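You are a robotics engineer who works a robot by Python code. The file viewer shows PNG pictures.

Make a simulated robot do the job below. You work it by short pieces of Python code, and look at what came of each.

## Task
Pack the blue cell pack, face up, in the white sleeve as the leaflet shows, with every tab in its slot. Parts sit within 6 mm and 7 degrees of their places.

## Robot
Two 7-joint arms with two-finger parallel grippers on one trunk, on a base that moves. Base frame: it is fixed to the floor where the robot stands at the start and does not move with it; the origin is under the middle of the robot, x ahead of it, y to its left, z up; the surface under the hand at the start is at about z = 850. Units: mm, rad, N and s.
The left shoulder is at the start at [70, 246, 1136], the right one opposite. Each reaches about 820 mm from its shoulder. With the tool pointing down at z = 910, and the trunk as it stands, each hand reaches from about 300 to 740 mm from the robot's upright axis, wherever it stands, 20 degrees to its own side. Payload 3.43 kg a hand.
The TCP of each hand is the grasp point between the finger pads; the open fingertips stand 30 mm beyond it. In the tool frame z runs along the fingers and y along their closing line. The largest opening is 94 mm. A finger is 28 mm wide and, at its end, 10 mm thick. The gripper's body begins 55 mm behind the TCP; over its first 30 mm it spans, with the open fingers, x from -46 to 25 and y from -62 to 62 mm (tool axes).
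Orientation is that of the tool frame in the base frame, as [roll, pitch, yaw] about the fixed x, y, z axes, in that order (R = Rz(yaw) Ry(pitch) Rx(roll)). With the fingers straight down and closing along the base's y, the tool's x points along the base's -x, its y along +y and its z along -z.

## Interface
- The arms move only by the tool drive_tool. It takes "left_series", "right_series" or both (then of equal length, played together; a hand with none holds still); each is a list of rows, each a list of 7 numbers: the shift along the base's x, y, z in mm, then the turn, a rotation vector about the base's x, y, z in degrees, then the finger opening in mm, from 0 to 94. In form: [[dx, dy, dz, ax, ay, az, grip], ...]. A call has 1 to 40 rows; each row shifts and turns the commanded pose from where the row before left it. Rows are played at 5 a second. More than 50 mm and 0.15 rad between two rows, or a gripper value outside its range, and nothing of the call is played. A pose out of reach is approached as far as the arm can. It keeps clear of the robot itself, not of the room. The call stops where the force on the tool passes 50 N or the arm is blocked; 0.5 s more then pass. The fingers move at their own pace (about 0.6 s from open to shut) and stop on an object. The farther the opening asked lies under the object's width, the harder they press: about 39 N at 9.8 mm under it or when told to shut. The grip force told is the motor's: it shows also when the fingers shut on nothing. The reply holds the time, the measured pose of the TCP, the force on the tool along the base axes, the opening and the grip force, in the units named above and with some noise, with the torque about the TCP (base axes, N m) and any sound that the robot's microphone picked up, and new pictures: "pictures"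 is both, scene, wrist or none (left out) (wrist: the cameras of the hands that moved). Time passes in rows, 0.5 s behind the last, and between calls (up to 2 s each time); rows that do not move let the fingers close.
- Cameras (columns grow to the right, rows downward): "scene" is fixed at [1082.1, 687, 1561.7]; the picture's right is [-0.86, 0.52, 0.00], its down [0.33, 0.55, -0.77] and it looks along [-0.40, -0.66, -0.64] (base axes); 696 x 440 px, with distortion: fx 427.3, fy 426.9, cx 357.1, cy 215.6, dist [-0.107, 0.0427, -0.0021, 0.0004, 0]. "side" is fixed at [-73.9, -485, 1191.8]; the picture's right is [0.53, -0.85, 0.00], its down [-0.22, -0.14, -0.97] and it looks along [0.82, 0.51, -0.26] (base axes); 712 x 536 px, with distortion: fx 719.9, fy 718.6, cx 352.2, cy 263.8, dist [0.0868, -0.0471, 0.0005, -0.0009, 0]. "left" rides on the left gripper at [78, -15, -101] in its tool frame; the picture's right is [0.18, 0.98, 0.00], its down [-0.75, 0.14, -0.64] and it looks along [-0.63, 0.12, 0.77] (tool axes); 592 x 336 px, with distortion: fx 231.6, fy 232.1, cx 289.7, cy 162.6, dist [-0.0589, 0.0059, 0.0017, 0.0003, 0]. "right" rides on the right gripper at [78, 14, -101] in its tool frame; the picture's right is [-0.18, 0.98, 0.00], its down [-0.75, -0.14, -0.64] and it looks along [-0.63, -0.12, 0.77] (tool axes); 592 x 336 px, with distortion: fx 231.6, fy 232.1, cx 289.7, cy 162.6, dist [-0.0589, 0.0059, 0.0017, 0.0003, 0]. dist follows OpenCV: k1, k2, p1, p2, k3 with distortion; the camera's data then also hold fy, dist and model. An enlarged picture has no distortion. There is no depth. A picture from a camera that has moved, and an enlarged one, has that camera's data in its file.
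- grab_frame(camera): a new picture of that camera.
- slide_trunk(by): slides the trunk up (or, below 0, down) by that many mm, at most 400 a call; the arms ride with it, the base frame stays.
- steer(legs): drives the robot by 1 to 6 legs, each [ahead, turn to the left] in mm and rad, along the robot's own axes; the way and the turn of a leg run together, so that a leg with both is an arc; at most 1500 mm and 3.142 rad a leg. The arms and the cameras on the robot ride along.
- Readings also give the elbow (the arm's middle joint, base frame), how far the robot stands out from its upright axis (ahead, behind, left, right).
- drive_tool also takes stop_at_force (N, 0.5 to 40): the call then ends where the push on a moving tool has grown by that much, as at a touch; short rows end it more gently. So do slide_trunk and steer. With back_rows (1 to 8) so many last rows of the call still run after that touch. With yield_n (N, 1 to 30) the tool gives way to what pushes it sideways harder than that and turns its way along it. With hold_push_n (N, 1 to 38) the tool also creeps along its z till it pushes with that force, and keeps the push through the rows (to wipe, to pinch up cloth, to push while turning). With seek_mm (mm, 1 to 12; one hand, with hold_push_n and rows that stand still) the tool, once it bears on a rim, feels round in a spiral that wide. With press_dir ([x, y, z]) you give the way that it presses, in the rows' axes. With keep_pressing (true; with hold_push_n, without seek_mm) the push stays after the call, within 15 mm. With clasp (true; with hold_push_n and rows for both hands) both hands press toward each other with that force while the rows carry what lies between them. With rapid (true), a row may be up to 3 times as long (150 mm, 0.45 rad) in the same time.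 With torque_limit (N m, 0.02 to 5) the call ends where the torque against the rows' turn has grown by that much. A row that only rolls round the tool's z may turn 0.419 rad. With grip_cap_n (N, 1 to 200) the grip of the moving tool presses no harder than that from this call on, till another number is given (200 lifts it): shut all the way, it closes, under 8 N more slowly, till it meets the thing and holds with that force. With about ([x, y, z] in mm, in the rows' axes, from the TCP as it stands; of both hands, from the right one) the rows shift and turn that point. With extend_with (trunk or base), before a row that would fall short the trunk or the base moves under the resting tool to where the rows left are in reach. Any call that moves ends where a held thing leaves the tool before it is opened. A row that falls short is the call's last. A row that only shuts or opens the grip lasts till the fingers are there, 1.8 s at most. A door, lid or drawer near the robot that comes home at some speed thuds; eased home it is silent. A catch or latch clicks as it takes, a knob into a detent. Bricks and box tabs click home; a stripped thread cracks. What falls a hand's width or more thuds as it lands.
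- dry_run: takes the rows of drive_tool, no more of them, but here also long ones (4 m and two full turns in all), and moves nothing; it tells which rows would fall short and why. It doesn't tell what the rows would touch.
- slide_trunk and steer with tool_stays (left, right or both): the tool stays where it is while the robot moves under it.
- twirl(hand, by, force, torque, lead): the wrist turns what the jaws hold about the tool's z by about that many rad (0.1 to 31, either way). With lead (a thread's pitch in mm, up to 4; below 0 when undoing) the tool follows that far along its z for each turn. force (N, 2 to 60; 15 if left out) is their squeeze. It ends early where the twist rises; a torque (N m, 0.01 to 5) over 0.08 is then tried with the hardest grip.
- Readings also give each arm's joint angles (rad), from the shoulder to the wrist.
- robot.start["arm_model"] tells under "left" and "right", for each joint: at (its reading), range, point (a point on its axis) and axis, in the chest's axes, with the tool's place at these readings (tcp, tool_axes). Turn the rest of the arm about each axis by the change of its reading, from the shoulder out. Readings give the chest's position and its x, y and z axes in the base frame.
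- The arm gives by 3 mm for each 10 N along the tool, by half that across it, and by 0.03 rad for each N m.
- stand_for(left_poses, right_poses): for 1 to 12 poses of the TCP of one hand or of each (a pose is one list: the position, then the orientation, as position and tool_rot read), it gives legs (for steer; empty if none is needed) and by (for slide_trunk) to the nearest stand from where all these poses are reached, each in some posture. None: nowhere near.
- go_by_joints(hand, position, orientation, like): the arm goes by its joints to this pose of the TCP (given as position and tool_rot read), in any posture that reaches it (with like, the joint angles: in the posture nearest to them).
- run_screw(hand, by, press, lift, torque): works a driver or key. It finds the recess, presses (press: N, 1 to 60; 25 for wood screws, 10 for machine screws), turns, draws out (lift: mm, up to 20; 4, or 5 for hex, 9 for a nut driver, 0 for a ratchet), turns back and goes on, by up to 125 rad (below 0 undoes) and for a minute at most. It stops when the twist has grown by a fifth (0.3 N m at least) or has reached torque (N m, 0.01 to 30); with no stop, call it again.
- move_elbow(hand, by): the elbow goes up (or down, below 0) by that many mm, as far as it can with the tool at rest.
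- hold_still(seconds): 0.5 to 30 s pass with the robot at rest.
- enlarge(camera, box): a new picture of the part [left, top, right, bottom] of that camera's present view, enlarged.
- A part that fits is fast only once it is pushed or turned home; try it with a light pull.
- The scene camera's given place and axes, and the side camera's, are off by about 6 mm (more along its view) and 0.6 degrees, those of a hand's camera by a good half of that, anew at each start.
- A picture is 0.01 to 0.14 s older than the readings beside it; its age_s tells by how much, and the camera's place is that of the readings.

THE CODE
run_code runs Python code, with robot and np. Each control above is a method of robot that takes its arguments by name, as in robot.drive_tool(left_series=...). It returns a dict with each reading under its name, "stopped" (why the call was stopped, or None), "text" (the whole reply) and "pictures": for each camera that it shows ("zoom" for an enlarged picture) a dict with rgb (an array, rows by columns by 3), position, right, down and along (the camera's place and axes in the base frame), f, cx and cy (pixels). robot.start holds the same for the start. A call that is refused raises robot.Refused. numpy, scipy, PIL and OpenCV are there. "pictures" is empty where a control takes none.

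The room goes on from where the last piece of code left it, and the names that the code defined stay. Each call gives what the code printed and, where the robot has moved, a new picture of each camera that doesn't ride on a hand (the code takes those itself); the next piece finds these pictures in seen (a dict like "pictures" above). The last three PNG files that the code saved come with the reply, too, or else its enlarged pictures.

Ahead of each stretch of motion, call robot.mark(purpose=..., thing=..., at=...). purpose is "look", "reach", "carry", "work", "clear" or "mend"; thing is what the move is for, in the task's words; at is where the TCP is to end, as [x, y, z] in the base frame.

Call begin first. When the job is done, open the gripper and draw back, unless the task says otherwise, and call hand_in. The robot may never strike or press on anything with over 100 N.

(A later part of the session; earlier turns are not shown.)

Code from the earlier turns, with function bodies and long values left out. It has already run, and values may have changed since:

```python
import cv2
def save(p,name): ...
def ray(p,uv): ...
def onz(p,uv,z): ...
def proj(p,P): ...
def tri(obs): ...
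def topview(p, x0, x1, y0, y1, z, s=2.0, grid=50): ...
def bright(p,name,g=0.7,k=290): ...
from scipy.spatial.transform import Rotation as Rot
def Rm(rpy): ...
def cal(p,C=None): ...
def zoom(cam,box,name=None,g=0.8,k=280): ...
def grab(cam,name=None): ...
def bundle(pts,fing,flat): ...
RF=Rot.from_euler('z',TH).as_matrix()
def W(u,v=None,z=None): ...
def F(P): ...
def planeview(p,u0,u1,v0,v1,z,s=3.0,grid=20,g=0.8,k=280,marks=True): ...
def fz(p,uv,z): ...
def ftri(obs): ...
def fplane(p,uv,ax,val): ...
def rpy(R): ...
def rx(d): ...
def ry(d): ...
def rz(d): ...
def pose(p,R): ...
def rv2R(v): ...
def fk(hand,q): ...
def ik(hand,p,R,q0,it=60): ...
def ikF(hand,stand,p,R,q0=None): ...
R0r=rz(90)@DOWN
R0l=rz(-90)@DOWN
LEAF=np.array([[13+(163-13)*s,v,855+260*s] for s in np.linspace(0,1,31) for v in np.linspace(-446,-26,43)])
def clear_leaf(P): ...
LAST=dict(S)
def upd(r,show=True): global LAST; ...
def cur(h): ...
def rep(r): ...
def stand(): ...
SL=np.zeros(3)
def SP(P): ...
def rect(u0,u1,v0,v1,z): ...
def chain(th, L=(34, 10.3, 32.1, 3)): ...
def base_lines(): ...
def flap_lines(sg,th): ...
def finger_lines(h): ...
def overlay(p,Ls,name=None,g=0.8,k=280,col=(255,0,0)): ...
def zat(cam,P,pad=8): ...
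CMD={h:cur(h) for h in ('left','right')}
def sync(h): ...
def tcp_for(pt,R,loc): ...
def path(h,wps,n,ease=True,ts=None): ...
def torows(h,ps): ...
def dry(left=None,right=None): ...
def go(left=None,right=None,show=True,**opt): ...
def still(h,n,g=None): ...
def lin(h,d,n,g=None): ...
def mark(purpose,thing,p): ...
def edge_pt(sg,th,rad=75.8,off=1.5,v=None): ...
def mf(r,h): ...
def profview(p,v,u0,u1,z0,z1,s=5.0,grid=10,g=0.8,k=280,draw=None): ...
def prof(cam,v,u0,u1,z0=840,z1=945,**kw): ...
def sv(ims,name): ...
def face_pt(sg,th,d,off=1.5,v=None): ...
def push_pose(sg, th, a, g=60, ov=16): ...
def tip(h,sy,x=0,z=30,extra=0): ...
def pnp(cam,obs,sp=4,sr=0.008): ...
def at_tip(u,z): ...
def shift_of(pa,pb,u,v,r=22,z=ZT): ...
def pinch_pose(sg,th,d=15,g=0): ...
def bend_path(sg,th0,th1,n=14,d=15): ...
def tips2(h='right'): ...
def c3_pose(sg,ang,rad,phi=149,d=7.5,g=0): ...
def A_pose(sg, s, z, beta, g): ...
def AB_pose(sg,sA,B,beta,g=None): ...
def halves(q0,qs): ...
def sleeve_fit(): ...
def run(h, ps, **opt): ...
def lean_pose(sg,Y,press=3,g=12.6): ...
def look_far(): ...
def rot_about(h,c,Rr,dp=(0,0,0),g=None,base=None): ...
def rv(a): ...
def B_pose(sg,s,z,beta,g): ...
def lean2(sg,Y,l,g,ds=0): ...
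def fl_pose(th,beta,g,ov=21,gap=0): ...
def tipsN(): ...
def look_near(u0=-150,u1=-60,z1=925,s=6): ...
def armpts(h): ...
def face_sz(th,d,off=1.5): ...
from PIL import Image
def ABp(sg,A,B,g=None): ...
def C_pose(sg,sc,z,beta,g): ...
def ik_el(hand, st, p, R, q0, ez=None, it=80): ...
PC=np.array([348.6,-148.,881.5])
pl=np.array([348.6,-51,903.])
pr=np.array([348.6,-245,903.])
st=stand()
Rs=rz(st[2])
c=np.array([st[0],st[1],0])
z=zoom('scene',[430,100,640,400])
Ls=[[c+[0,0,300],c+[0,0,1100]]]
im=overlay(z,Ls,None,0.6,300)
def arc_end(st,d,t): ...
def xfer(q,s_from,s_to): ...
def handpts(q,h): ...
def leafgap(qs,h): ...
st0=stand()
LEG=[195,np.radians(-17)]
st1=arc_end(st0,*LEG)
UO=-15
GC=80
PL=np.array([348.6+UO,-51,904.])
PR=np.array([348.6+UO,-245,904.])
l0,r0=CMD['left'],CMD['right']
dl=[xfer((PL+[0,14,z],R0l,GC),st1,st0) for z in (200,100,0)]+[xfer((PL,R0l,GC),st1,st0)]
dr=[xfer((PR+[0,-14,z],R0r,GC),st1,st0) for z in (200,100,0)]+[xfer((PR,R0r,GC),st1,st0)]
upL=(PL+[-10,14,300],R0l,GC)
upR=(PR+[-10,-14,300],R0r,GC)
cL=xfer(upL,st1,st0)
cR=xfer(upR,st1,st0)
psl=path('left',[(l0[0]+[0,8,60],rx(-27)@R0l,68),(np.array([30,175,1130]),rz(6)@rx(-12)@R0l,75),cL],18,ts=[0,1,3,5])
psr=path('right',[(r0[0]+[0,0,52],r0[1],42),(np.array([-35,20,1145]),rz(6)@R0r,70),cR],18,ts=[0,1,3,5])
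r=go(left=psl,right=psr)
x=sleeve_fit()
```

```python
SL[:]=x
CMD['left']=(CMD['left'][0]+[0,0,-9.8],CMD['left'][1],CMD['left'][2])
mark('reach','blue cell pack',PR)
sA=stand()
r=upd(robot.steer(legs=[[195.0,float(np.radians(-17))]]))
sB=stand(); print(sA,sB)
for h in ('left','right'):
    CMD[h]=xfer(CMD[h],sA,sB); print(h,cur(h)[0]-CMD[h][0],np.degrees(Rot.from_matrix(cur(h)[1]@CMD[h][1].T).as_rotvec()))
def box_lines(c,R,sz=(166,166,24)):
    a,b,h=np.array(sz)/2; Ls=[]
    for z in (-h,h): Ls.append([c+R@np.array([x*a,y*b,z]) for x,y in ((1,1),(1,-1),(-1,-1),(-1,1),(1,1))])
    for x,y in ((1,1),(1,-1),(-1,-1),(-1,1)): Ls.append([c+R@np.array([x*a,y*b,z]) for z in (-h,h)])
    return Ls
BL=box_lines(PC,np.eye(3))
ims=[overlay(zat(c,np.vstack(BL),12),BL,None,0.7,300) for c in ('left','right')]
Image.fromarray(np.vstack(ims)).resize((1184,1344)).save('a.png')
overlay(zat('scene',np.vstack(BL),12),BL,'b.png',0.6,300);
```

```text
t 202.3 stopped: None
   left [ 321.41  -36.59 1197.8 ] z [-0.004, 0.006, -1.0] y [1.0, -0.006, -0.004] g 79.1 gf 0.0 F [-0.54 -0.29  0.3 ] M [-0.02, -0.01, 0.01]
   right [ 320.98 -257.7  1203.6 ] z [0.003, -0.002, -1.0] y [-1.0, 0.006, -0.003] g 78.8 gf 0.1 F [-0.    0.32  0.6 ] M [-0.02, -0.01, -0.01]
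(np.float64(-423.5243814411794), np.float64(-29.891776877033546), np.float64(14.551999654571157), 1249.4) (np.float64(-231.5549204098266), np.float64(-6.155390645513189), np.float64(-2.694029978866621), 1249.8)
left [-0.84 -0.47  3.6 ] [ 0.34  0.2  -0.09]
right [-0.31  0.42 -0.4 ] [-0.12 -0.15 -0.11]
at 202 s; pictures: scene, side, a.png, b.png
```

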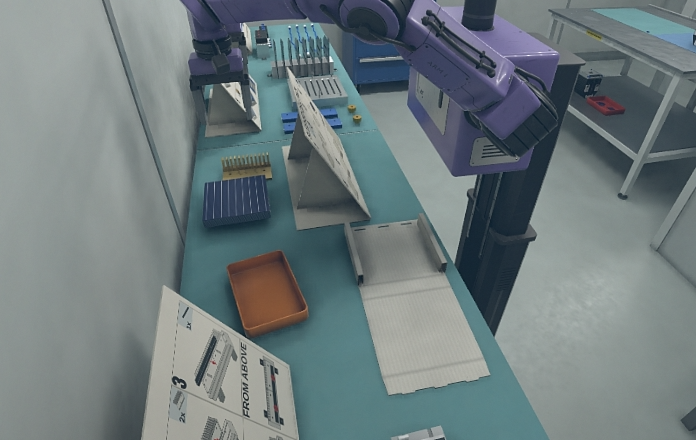

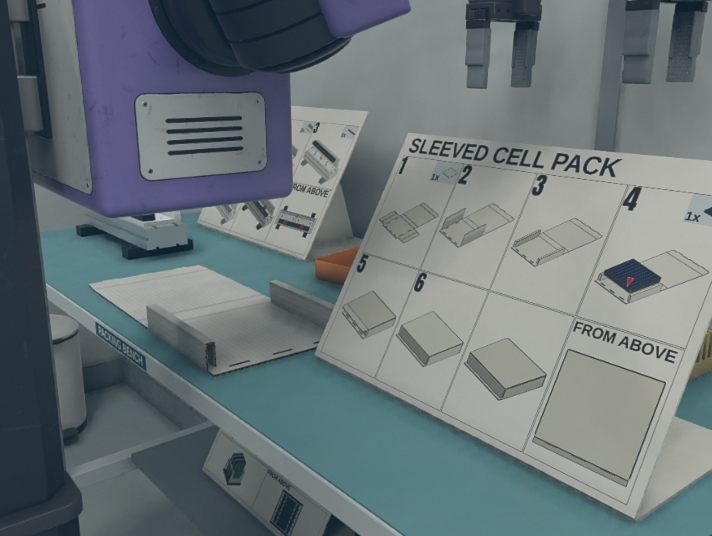

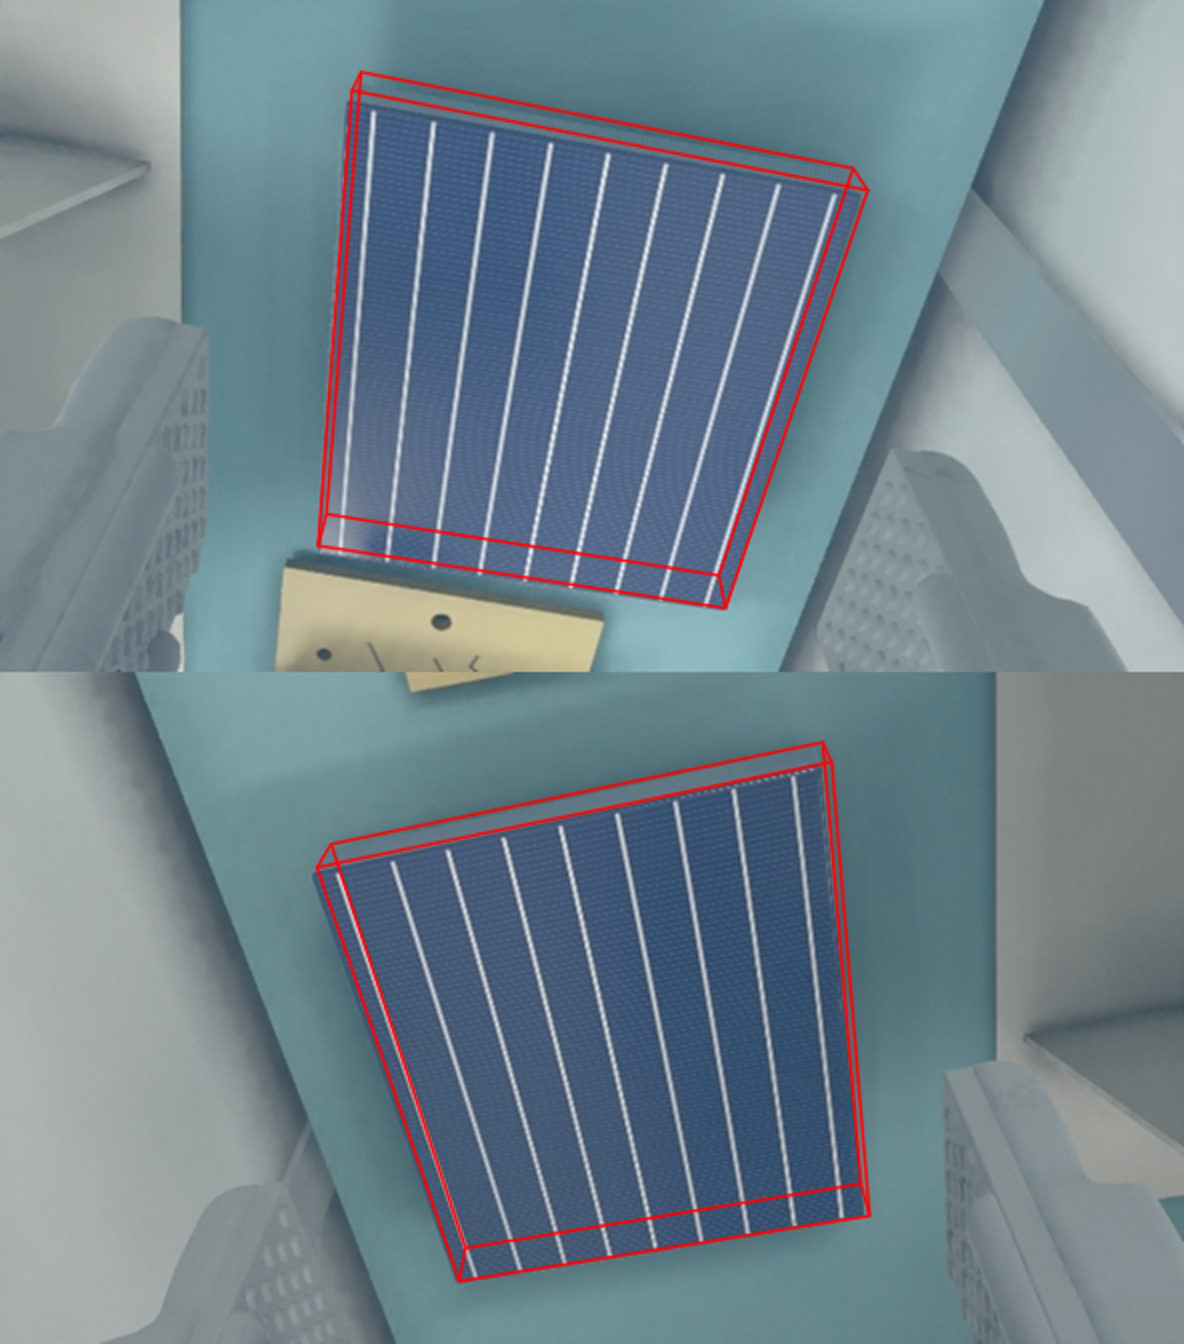

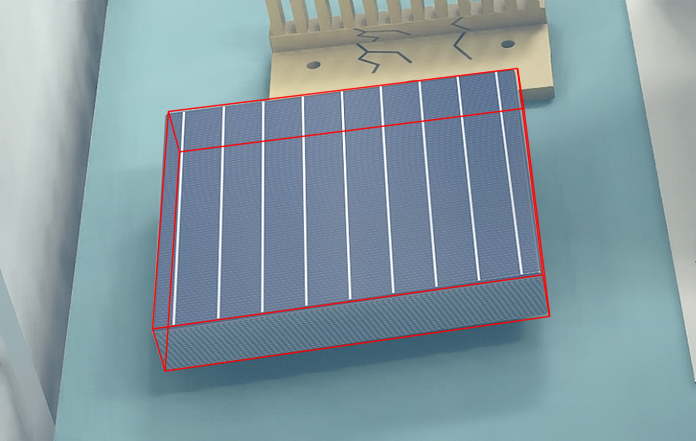

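```python
CMD['left']=(CMD['left'][0]+[0,0,2.0],CMD['left'][1],CMD['left'][2])
psl=path('left',[(PL+[0,13,60],R0l,GC)],9); psr=path('right',[(PR+[0,-13,60],R0r,GC)],9)
mark('reach','blue cell pack',PR)
r=go(left=psl,right=psr)
for h,pp,RR in (('left',PL,R0l),('right',PR,R0r)):
    q,e,P,m=ikF(h,stand(),pp,RR,LAST[h+'_joint angles']); print(h,LAST[h+'_joint angles'],armpts(h)[3],'now',round(clear_leaf(armpts(h))),'end',round(clear_leaf(P)),P[3])
ims=[overlay(zat(c,np.vstack(BL),12),BL+finger_lines('left')+finger_lines('right'),None,0.7,300) for c in ('left','right')]
Image.fromarray(np.vstack(ims)).resize((1184,1344)).save('a.png')
overlay(zoom('scene',[170,0,420,250]),BL+finger_lines('left')+finger_lines('right'),'b.png',0.7,300);
```

```text
t 204.6 stopped: None
   left [332.83 -39.18 963.4 ] z [-0.007, 0.007, -1.0] y [1.0, -0.008, -0.007] g 79.1 gf 0.1 F [-1.33 -0.76  0.1 ] M [0.01, -0.01, 0.01]
   right [ 334.01 -258.48  963.6 ] z [0.002, -0.0, -1.0] y [-1.0, 0.006, -0.002] g 78.8 gf 0.0 F [-0.09 -0.03 -0.4 ] M [0.02, -0.02, 0.0]
   left joints allow a turn about the tool's z of : [2.967, -1.745]
   right joints allow a turn about the tool's z of : [4.712, -2.618]
   err left [-0.77 -1.18 -0.6 ] [ 0.4   0.38 -0.45]
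   err right [ 0.41 -0.48 -0.4 ] [-0.   -0.09 -0.36]
left [1.904, -0.182, 0.597, 1.063, -0.302, -1.162, -0.459] [ 118.93  157.52 1319.13] now 154 end 129 [ 133.4   171.19 1246.71]
right [1.597, 0.695, 1.258, 1.398, -1.054, -1.525, -0.471] [  59.28 -427.89 1247.25] now 96 end 63 [  71.61 -410.33 1223.51]
at 205 s; pictures: scene, side, a.png, b.png
```

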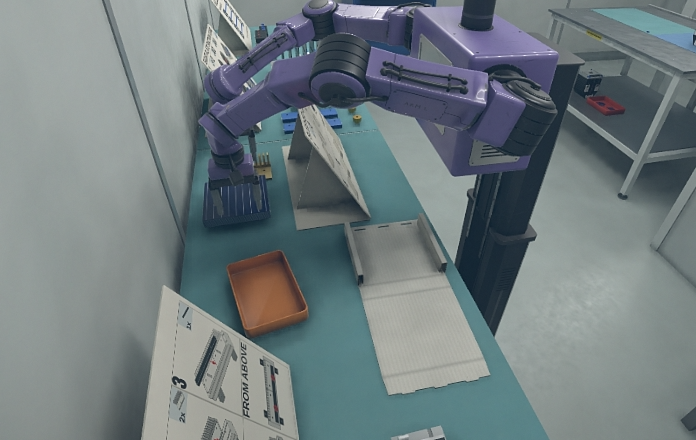

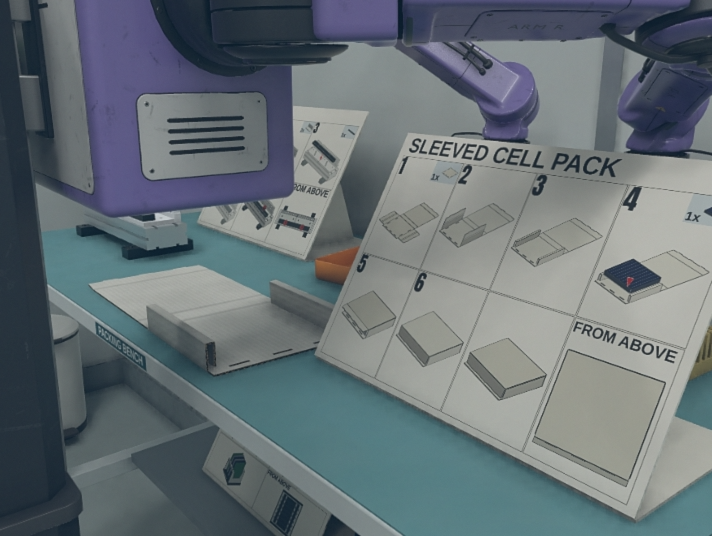

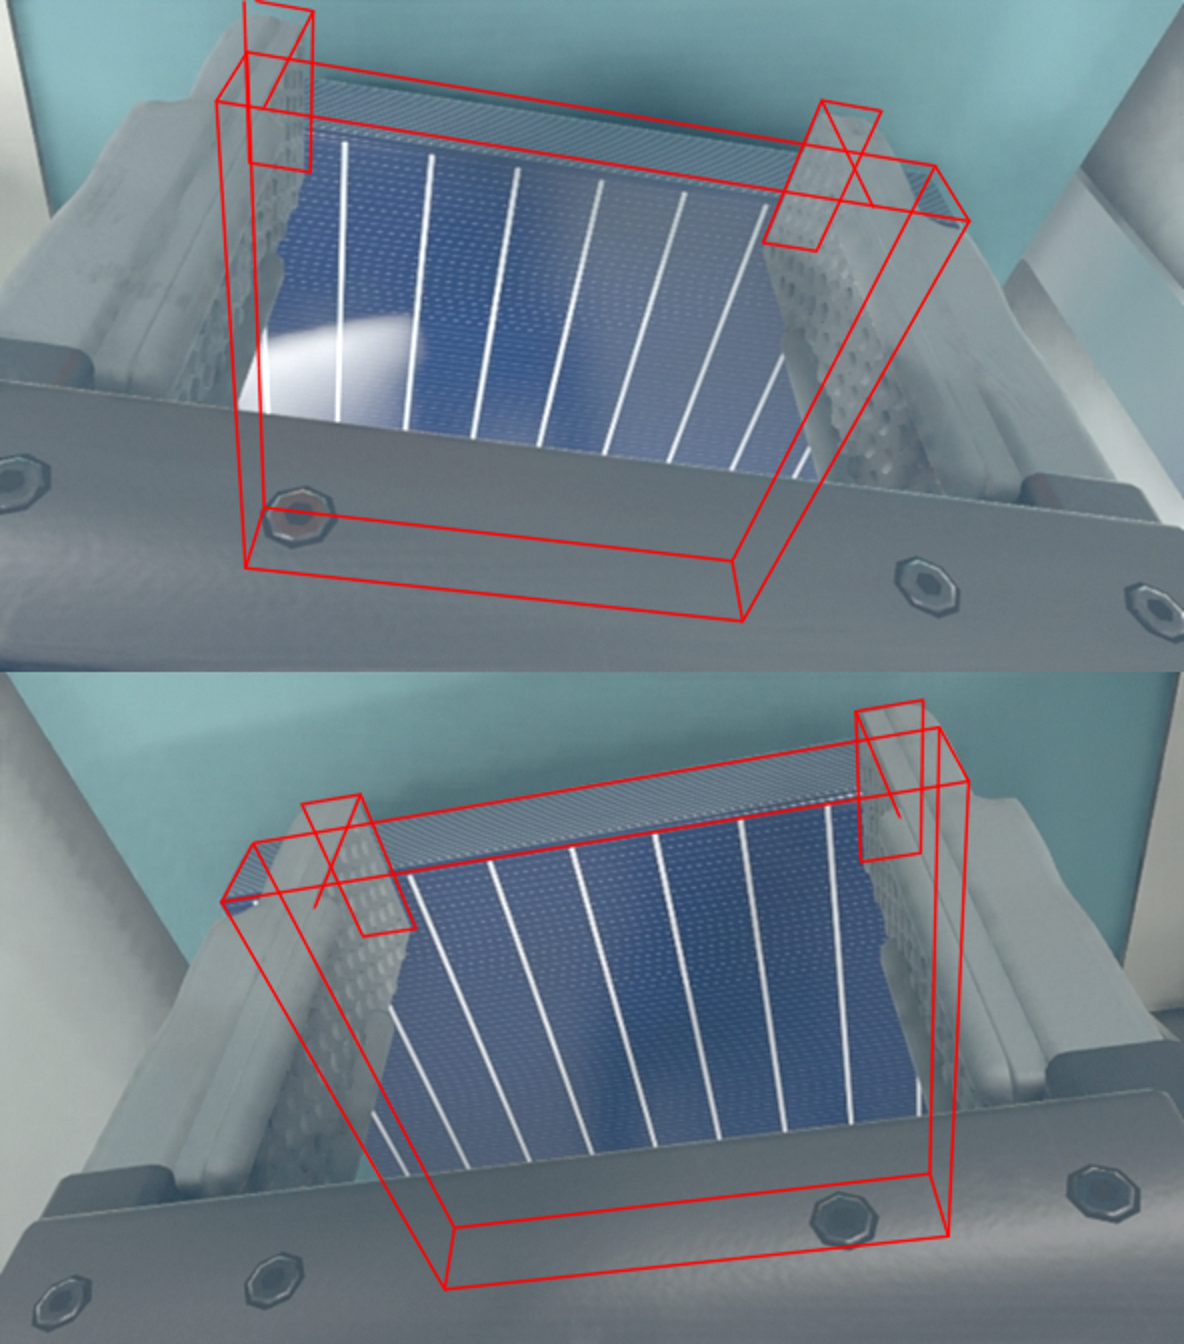

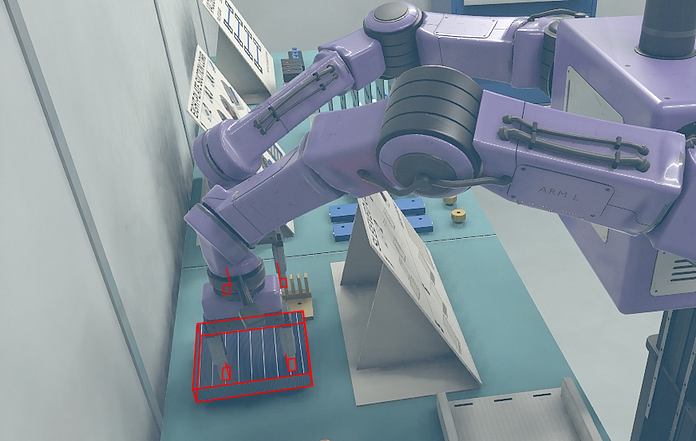

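```python
mark('reach','blue cell pack',PR)
r=upd(robot.move_elbow(hand='right',by=85))
def leafcheck():
    out=[]
    for h,pp,RR in (('left',PL,R0l),('right',PR,R0r)):
        q,e,P,m=ikF(h,stand(),pp,RR,LAST[h+'_joint angles']); print(h,LAST[h+'_joint angles'],armpts(h)[3],'now',round(clear_leaf(armpts(h))),'end',round(clear_leaf(P)),P[3]); out.append(clear_leaf(P))
    return min(out)
print('cmd err',cur('right')[0]-CMD['right'][0])
if leafcheck()>95:
    psl=path('left',[(PL+[0,9,25],rz(0.3)@R0l,GC),(PL+[0,4,0],rz(0.3)@R0l,GC)],5); psr=path('right',[(PR+[0,-9,25],rz(0.3)@R0r,GC),(PR+[0,-4,0],rz(0.3)@R0r,GC)],5)
    r=go(left=psl,right=psr); leafcheck()
ims=[overlay(zat(c,np.vstack(BL),12),BL,None,0.7,300) for c in ('left','right')]
Image.fromarray(np.vstack(ims)).resize((1184,1344)).save('a.png')
overlay(zoom('scene',[170,0,420,250]),[],'b.png',0.7,300);
overlay(zat('scene',np.vstack(BL),12),BL+finger_lines('left')+finger_lines('right'),'c.png',0.6,300);
```

```text
t 206.2 stopped: None
   left [332.99 -39.65 963.7 ] z [-0.005, 0.008, -1.0] y [1.0, -0.007, -0.005] g 79.1 gf 0.1 F [ 0.35 -0.41 -0.2 ] M [-0.02, 0.03, 0.01]
   right [ 334.11 -259.08  964.2 ] z [0.002, -0.0, -1.0] y [-1.0, 0.006, -0.002] g 78.8 gf 0.1 F [ 1.11  0.16 -0.3 ] M [-0.01, 0.01, -0.01]
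cmd err [ 0.51 -1.08  0.2 ]
left [1.906, -0.182, 0.597, 1.063, -0.3, -1.162, -0.459] [ 118.49  156.55 1319.78] now 154 end 129 [ 133.39  171.14 1246.77]
right [1.974, 0.466, 0.632, 1.4, -0.682, -1.129, -0.73] [  75.06 -380.29 1332.52] now 139 end 104 [  92.75 -364.36 1295.24]
t 207.7 stopped: None
   left [333.08 -47.75 904.2 ] z [-0.007, 0.005, -1.0] y [1.0, 0.003, -0.007] g 79.1 gf 0.1 F [0.28 0.41 0.2 ] M [0.02, 0.03, 0.0]
   right [ 334.4  -249.91  903.9 ] z [0.001, 0.0, -1.0] y [-1.0, -0.002, -0.001] g 78.8 gf 0.1 F [-0.19 -0.7   0.4 ] M [0.04, -0.01, 0.0]
   left joints allow a turn about the tool's z of : [2.793, -1.745]
   right joints allow a turn about the tool's z of : [4.712, -2.443]
   err left [-0.52 -0.75  0.2 ] [ 0.28  0.38 -0.12]
   err right [ 0.8  -0.91 -0.1 ] [ 0.   -0.03 -0.2 ]
left [1.744, -0.243, 0.546, 0.925, -0.33, -1.112, -0.48] [ 121.14  141.14 1273.04] now 124 end 129 [ 133.36  171.   1246.94]
right [1.833, 0.401, 0.621, 1.312, -0.726, -1.019, -0.768] [  91.4  -363.15 1297.72] now 105 end 105 [  93.13 -362.86 1296.58]
at 208 s; pictures: scene, side, a.png, b.png, c.png
```

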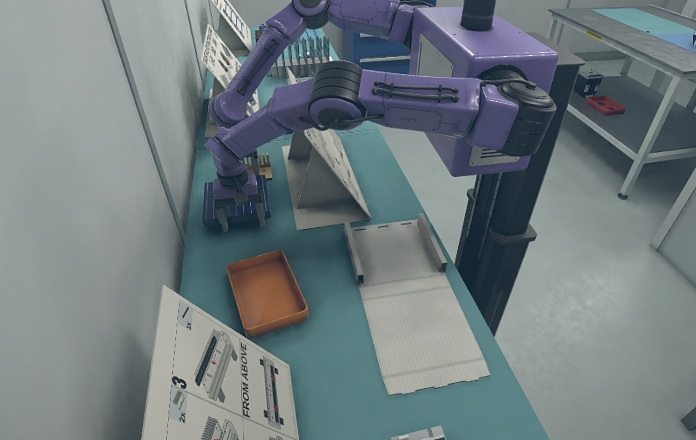

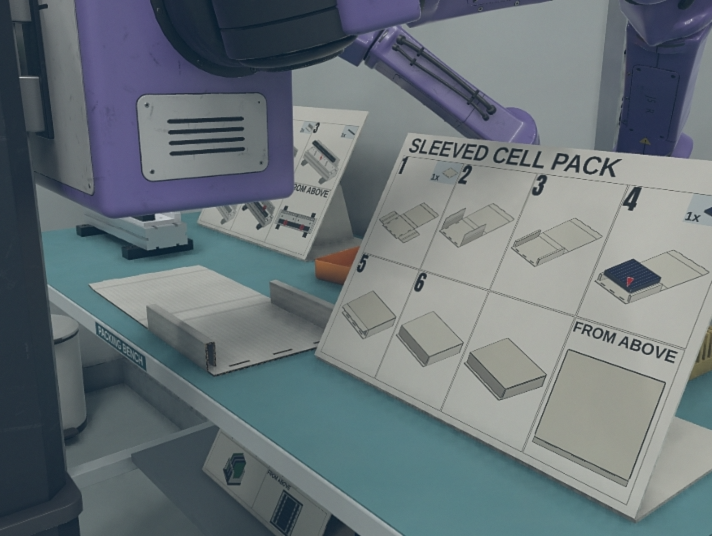

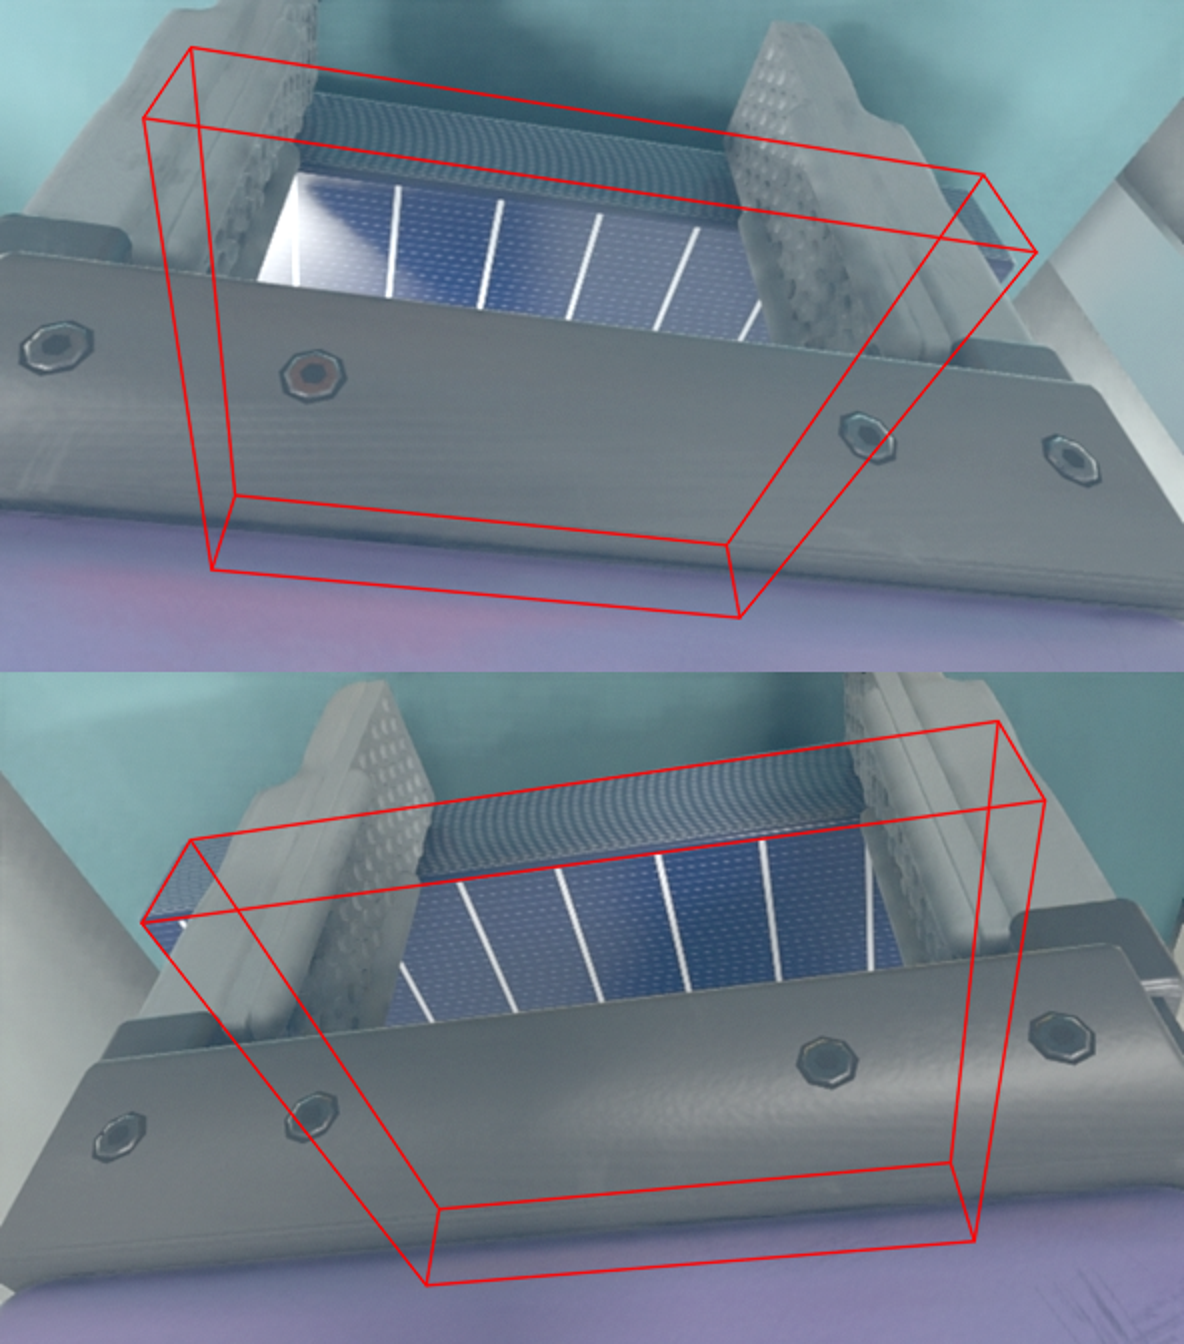

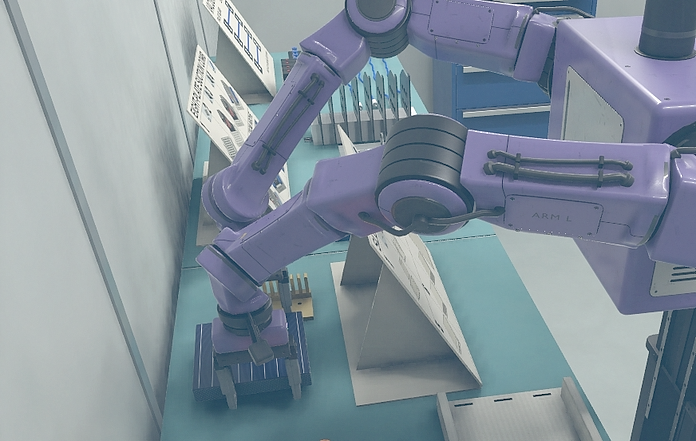

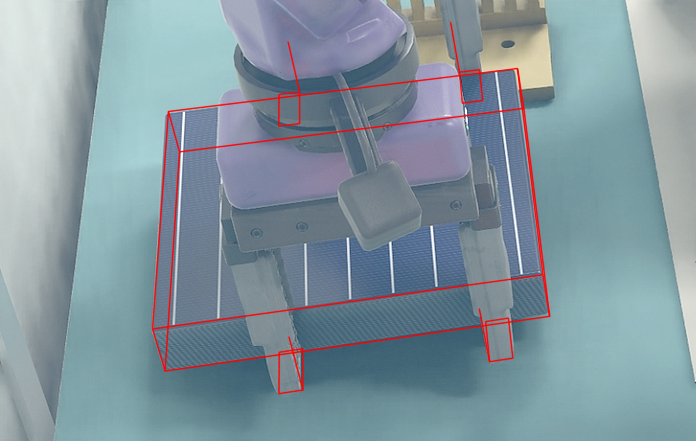

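```python
mark('reach','blue cell pack',PR)
r=go(left=lin('left',[0,-6,0],3),right=lin('right',[0,7,0],3))
def about_now():
    pl_,Rl,_=cur('left'); pr_,Rr,_=cur('right'); c=(pl_+pr_)/2+Rl[:,1]*15+[0,0,-22.5]
    return [float(x) for x in RF@(c-pr_)]
rows=[[0,0,0,0,0,0,GC]]*6
r=upd(robot.drive_tool(left_series=rows,right_series=rows,clasp=True,hold_push_n=20,about=about_now()))
print(r['text'][-900:])
```

```text
t 208.7 stopped: None
   left [333.38 -51.45 903.1 ] z [-0.005, 0.011, -1.0] y [1.0, 0.003, -0.005] g 79.1 gf 0.4 F [-1.77  8.06  1.6 ] M [0.05, 0.06, 0.08]
   right [ 334.45 -245.67  902.6 ] z [0.002, -0.006, -1.0] y [-1.0, -0.005, -0.002] g 79.2 gf 0.5 F [-0.86 -9.36  1.5 ] M [-0.1, 0.01, 0.07]
   left joints allow a turn about the tool's z of : [2.793, -1.745]
   right joints allow a turn about the tool's z of : [4.712, -2.443]
   err left [-0.22  1.55 -0.9 ] [ 0.63  0.27 -0.12]
   err right [ 0.85 -3.67 -1.4 ] [-0.34 -0.09 -0.03]
t 210.0 stopped: None
   left [333.82 -51.51 903.3 ] z [-0.005, 0.022, -1.0] y [1.0, -0.001, -0.005] g 79.1 gf 0.1 F [-2.37 19.57  2.3 ] M [0.17, 0.04, -0.02]
   right [ 334.26 -245.42  902.7 ] z [0.003, -0.015, -1.0] y [-1.0, 0.0, -0.003] g 79.2 gf 0.4 F [ -0.12 -20.93   1.8 ] M [-0.18, 0.13, 0.05]
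   left_mean force : [3.57, 16.49, 2.05]
   right_mean force : [-5.26, -16.66, 1.47]
   left joints allow a turn about the tool's z of : [2.793, -1.571]
   right joints allow a turn about the tool's z of : [4.712, -2.443]
, -0.02, -0.02]
left_gripper_width: 79.1
left_grasp_force: 0.1
left_joint angles: [1.726, -0.264, 0.543, 0.883, -0.321, -1.145, -0.469]
left_elbow: [752.9, 107.6, 1263.0]
right_position: [834.4, -320.0, 902.7]
right_tool_rot: [-3.139, -0.015, -1.896]
right_ft_force: [-6.8, -19.8, 1.8]
right_mean force: [-5.26, -16.66, 1.47]
right_moment: [-0.13, 0.18, 0.05]
right_gripper_width: 79.2
right_grasp_force: 0.4
right_joint angles: [1.834, 0.38, 0.613, 1.309, -0.726, -1.023, -0.749]
right_elbow: [571.4, -353.0, 1299.1]
left joints allow a turn about the tool's z of: [2.793, -1.571]
right joints allow a turn about the tool's z of: [4.712, -2.443]
trunk travel left (down, up): [-830.0, 10.0]
robot x, y, heading: [374.6, 87.4, -0.372]
stands out: [637.0, 272.0, 313.0, 416.0]
chest position: [373.4, 88.2, 1249.8]
chest axes: [[0.9326, -0.3609, 0.0005], [0.3609, 0.9326, 0.0002], [-0.0005, 0.0, 1.0]]
at 210 s; pictures: scene, side
```

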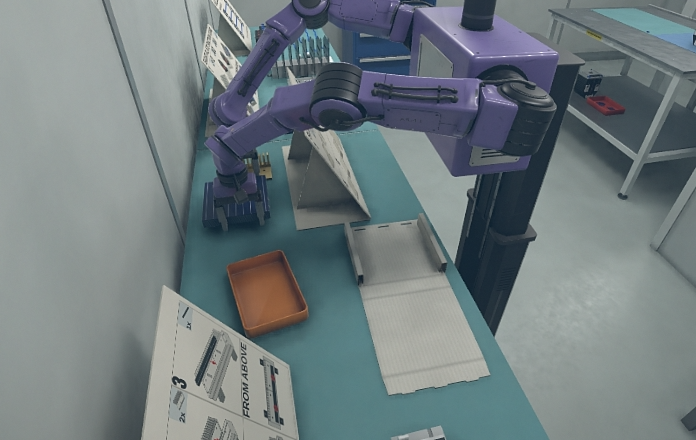

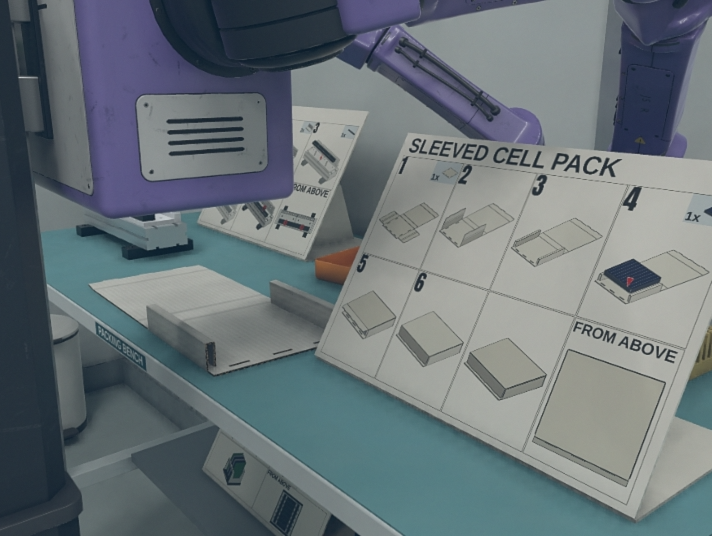

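```python
HB=[150,90,450,260]
ref_r=zoom('right',HB); ref_l=zoom('left',HB)
G0=dict(l=cur('left'),r=cur('right'))
def clasp(dps,dts=None,N=20,**opt):
    rows=[[float(x) for x in np.r_[RF@np.array(d,float),RF@(np.zeros(3) if dts is None else np.array(dts[i],float)),GC]] for i,d in enumerate(dps)]
    return upd(robot.drive_tool(left_series=rows,right_series=rows,clasp=True,hold_push_n=N,about=about_now(),**opt))
def slipview():
    a=np.hstack([ref_r['rgb'],ref_l['rgb']]); b=np.hstack([zoom('right',HB)['rgb'],zoom('left',HB)['rgb']])
    Image.fromarray(np.clip((np.vstack([a,b])/255.)**0.7*300,0,255).astype(np.uint8)).save('a.png')
mark('carry','blue cell pack',SP([UO,103.3-97,886]))
r=clasp([[0,0,2],[0,0,4],[0,0,5],[0,0,5]])
slipview()
overlay(zat('scene',np.vstack(BL),16),box_lines(PC+[0,0,cur('right')[0][2]-902.7],np.eye(3)),'c.png',0.6,300);
```

```text
t 211.3 stopped: None
   left [335.09 -52.46 916.3 ] z [-0.011, 0.026, -1.0] y [1.0, 0.0, -0.011] g 79.2 gf 0.2 F [-0.41 19.7  -4.9 ] M [0.32, 0.12, -0.01]
   right [ 334.7  -247.06  915.7 ] z [-0.005, -0.021, -1.0] y [-1.0, 0.001, 0.005] g 79.1 gf 0.7 F [  0.35 -19.51  -6.  ] M [-0.29, 0.08, 0.0]
   left joints allow a turn about the tool's z of : [2.793, -1.396]
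   right joints allow a turn about the tool's z of : [4.538, -2.443]
at 211 s; pictures: scene, side, a.png, c.png
```

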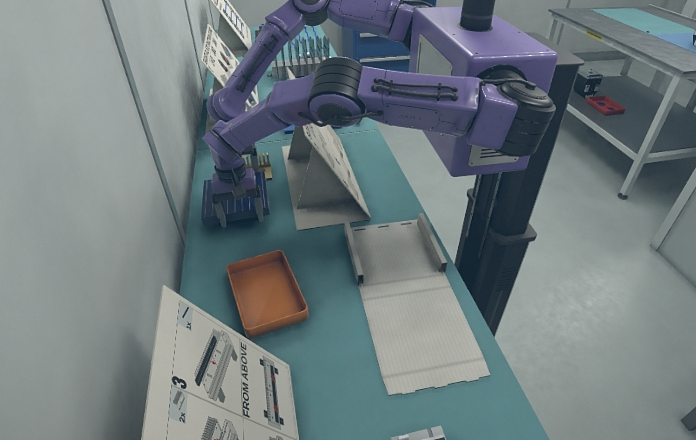

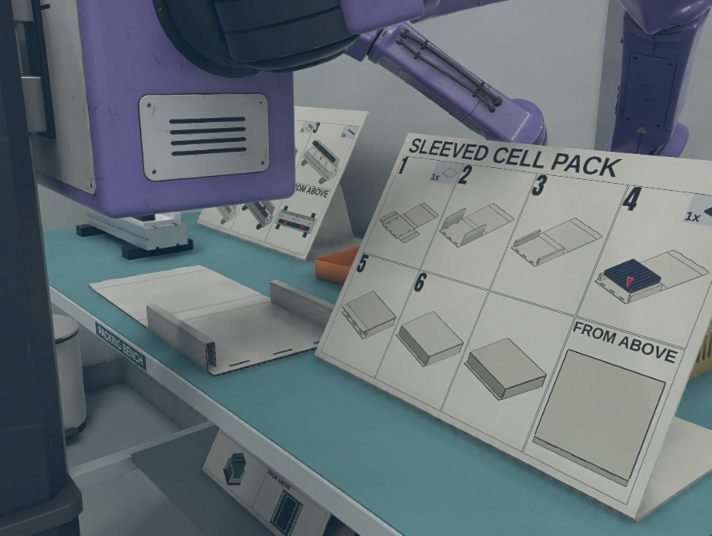

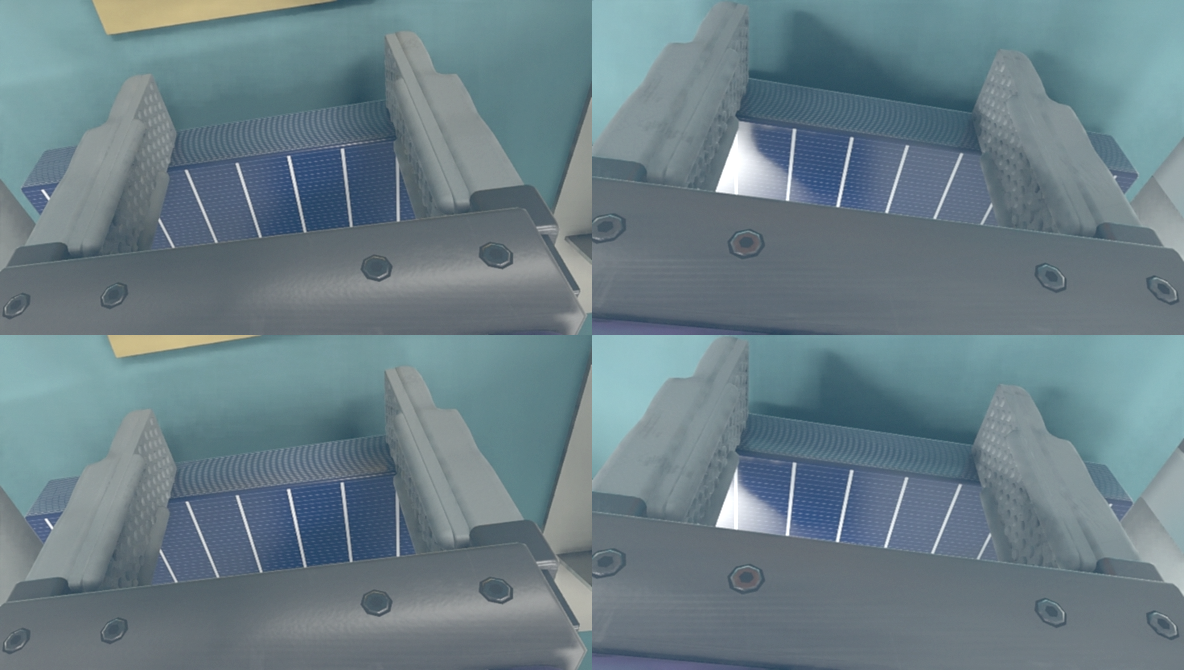

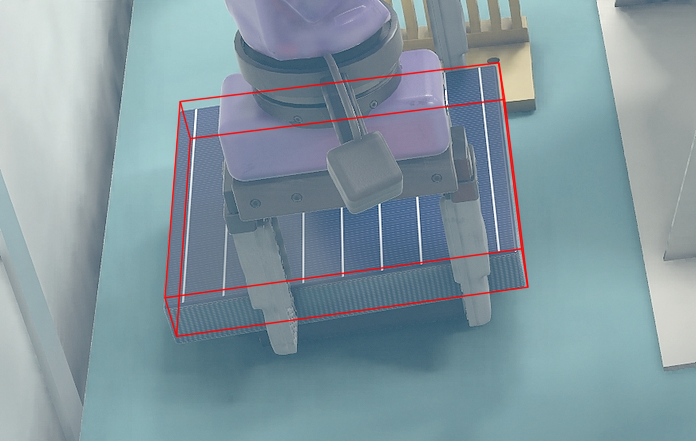

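```python
def edge_fit(z,h):
    # the near top edge of the pack, found at the ends of the bright stripes, in tool axes (on the plane x=-14)
    return None
a1=np.array(Image.open('a.png'))[336:]
slipview()
a2=np.array(Image.open('a.png'))
a0=a2[:336]; a2=a2[336:]
def shift(A,B,x,y,w=14):
    t=cv2.resize(cv2.cvtColor(A[y-w:y+w,x-w:x+w],cv2.COLOR_RGB2GRAY),None,fx=4,fy=4,interpolation=cv2.INTER_CUBIC)
    s=cv2.resize(cv2.cvtColor(B[y-w-14:y+w+14,max(0,x-w-14):x+w+14],cv2.COLOR_RGB2GRAY),None,fx=4,fy=4,interpolation=cv2.INTER_CUBIC)
    m=cv2.matchTemplate(s,t,cv2.TM_CCOEFF_NORMED); _,v,_,l=cv2.minMaxLoc(m); return (l[0]/4-14,l[1]/4-14,round(v,2))
PTS=[(38,186),(187,171),(238,164),(289,157),(341,149),(794,130),(851,139),(907,147),(961,155)]
print([shift(a0,a1,*p_) for p_ in PTS]); print([shift(a0,a2,*p_) for p_ in PTS])
print(robot.grab_frame(camera='right')['text'][:600])
```

```text
[(3.25, -7.0, 0.95), (0.75, -4.25, 0.98), (0.25, -3.5, 0.97), (-0.25, -2.75, 0.97), (-0.25, -2.0, 0.94), (0.0, -2.25, 0.96), (-0.25, -3.25, 0.97), (-0.5, -4.0, 0.98), (-1.25, -5.0, 0.99)]
[(3.25, -7.0, 0.95), (0.75, -4.25, 0.98), (0.25, -3.5, 0.97), (-0.25, -2.75, 0.97), (-0.25, -2.0, 0.94), (0.0, -2.25, 0.96), (-0.25, -3.25, 0.97), (-0.5, -4.0, 0.98), (-1.25, -5.0, 0.99)]
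taken
at 211 s; pictures: a.png
```

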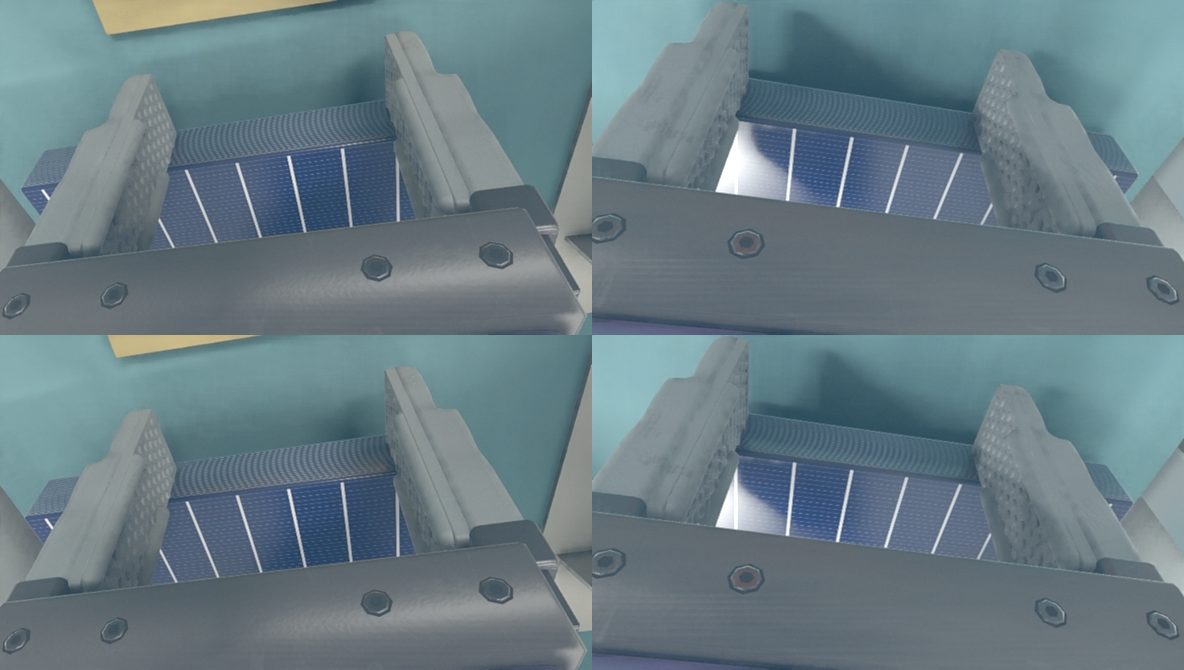

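```python
r=clasp([[0,0,1],[0,0,1],[0,0,2],[0,0,2],[0,0,2],[0,0,2]],N=32)
def slipnum():
    slipview(); a2=np.array(Image.open('a.png')); print([shift(a2[:336],a2[336:],*p_)[:2] for p_ in PTS])
slipnum()
```

```text
t 212.9 stopped: None
   left [335.78 -52.33 925.3 ] z [-0.011, 0.039, -0.999] y [1.0, -0.003, -0.012] g 79.2 gf 0.3 F [ 0.34 33.14 -6.5 ] M [0.46, 0.09, -0.07]
   right [ 335.49 -246.9   925.8 ] z [-0.006, -0.027, -1.0] y [-1.0, -0.001, 0.006] g 79.0 gf 0.4 F [ -0.69 -32.42  -5.1 ] M [-0.45, 0.09, 0.05]
   left joints allow a turn about the tool's z of : [2.793, -1.396]
   right joints allow a turn about the tool's z of : [4.538, -2.443]
[(3.75, -8.0), (0.75, -5.0), (0.25, -4.0), (-0.25, -3.25), (-0.25, -2.25), (0.0, -2.5), (0.0, -3.5), (-0.5, -4.5), (-1.25, -5.5)]
at 213 s; pictures: scene, side, a.png
```

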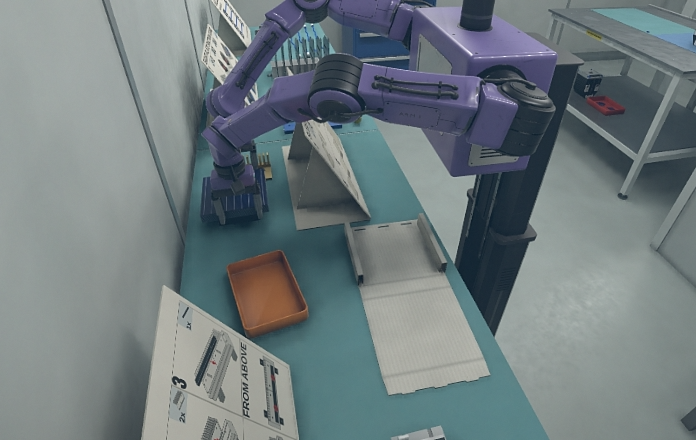

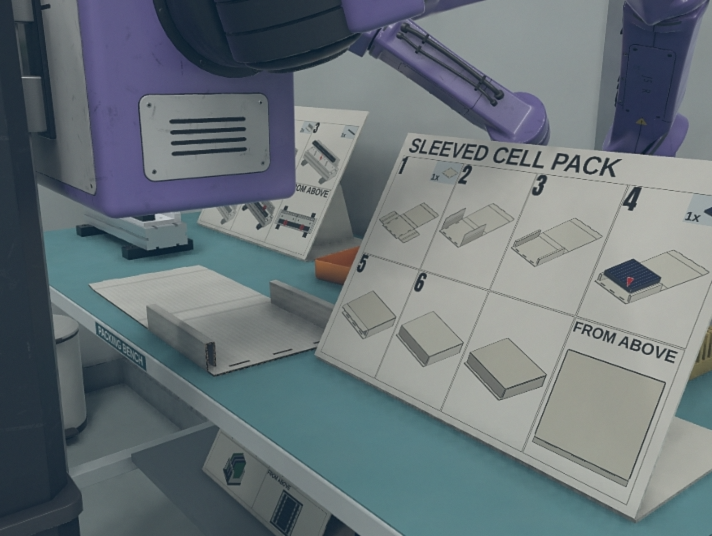

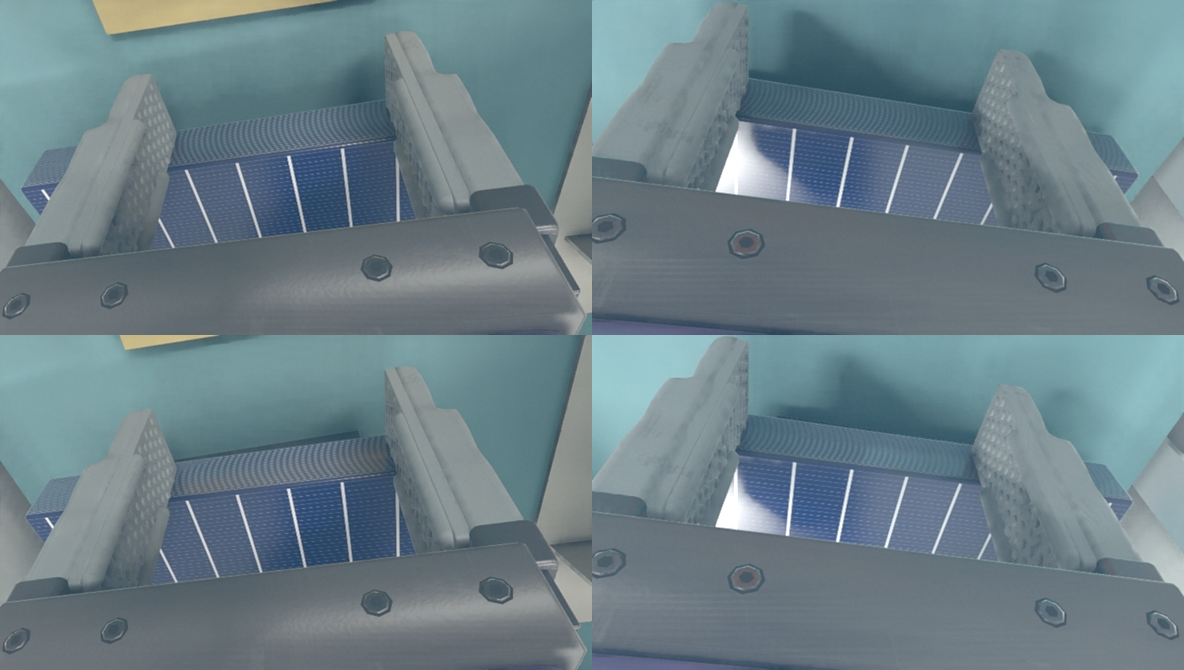

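```python
def smooth(n): s=np.arange(n+1)/n; return 0.15*s+0.85*(3*s**2-2*s**3)
s=smooth(16); Pp=np.stack([-30*s**2,50*s**2,288*s],1); dps=np.diff(Pp,axis=0)
rows=[[float(x) for x in np.r_[RF@d,0,0,0,GC]] for d in dps]
t=robot.dry_run(left_series=rows,right_series=rows)['text']; print(t)
if 'every row' in t:
    mark('carry','blue cell pack',SP([UO,103.3-97,886]))
    r=clasp(dps,N=32)
slipnum()
```

```text
every row is in reach
t 216.7 stopped: None
   left [ 306.65    0.01 1213.2 ] z [-0.005, 0.036, -0.999] y [1.0, 0.0, -0.005] g 79.0 gf 0.0 F [-0.29 31.87 -5.3 ] M [0.46, -0.11, -0.15]
   right [ 306.01 -195.74 1214.2 ] z [-0.007, -0.028, -1.0] y [-1.0, 0.001, 0.007] g 79.0 gf 0.5 F [  0.45 -32.03  -5.6 ] M [-0.48, 0.25, 0.09]
   left joints allow a turn about the tool's z of : [3.665, -1.745]
   right joints allow a turn about the tool's z of : [3.665, -3.491]
[(4.0, -8.0), (0.75, -5.25), (0.25, -4.25), (-0.25, -3.25), (-0.25, -2.5), (0.25, -2.5), (0.0, -4.0), (-0.5, -5.5), (-1.5, -6.75)]
at 217 s; pictures: scene, side, a.png
```

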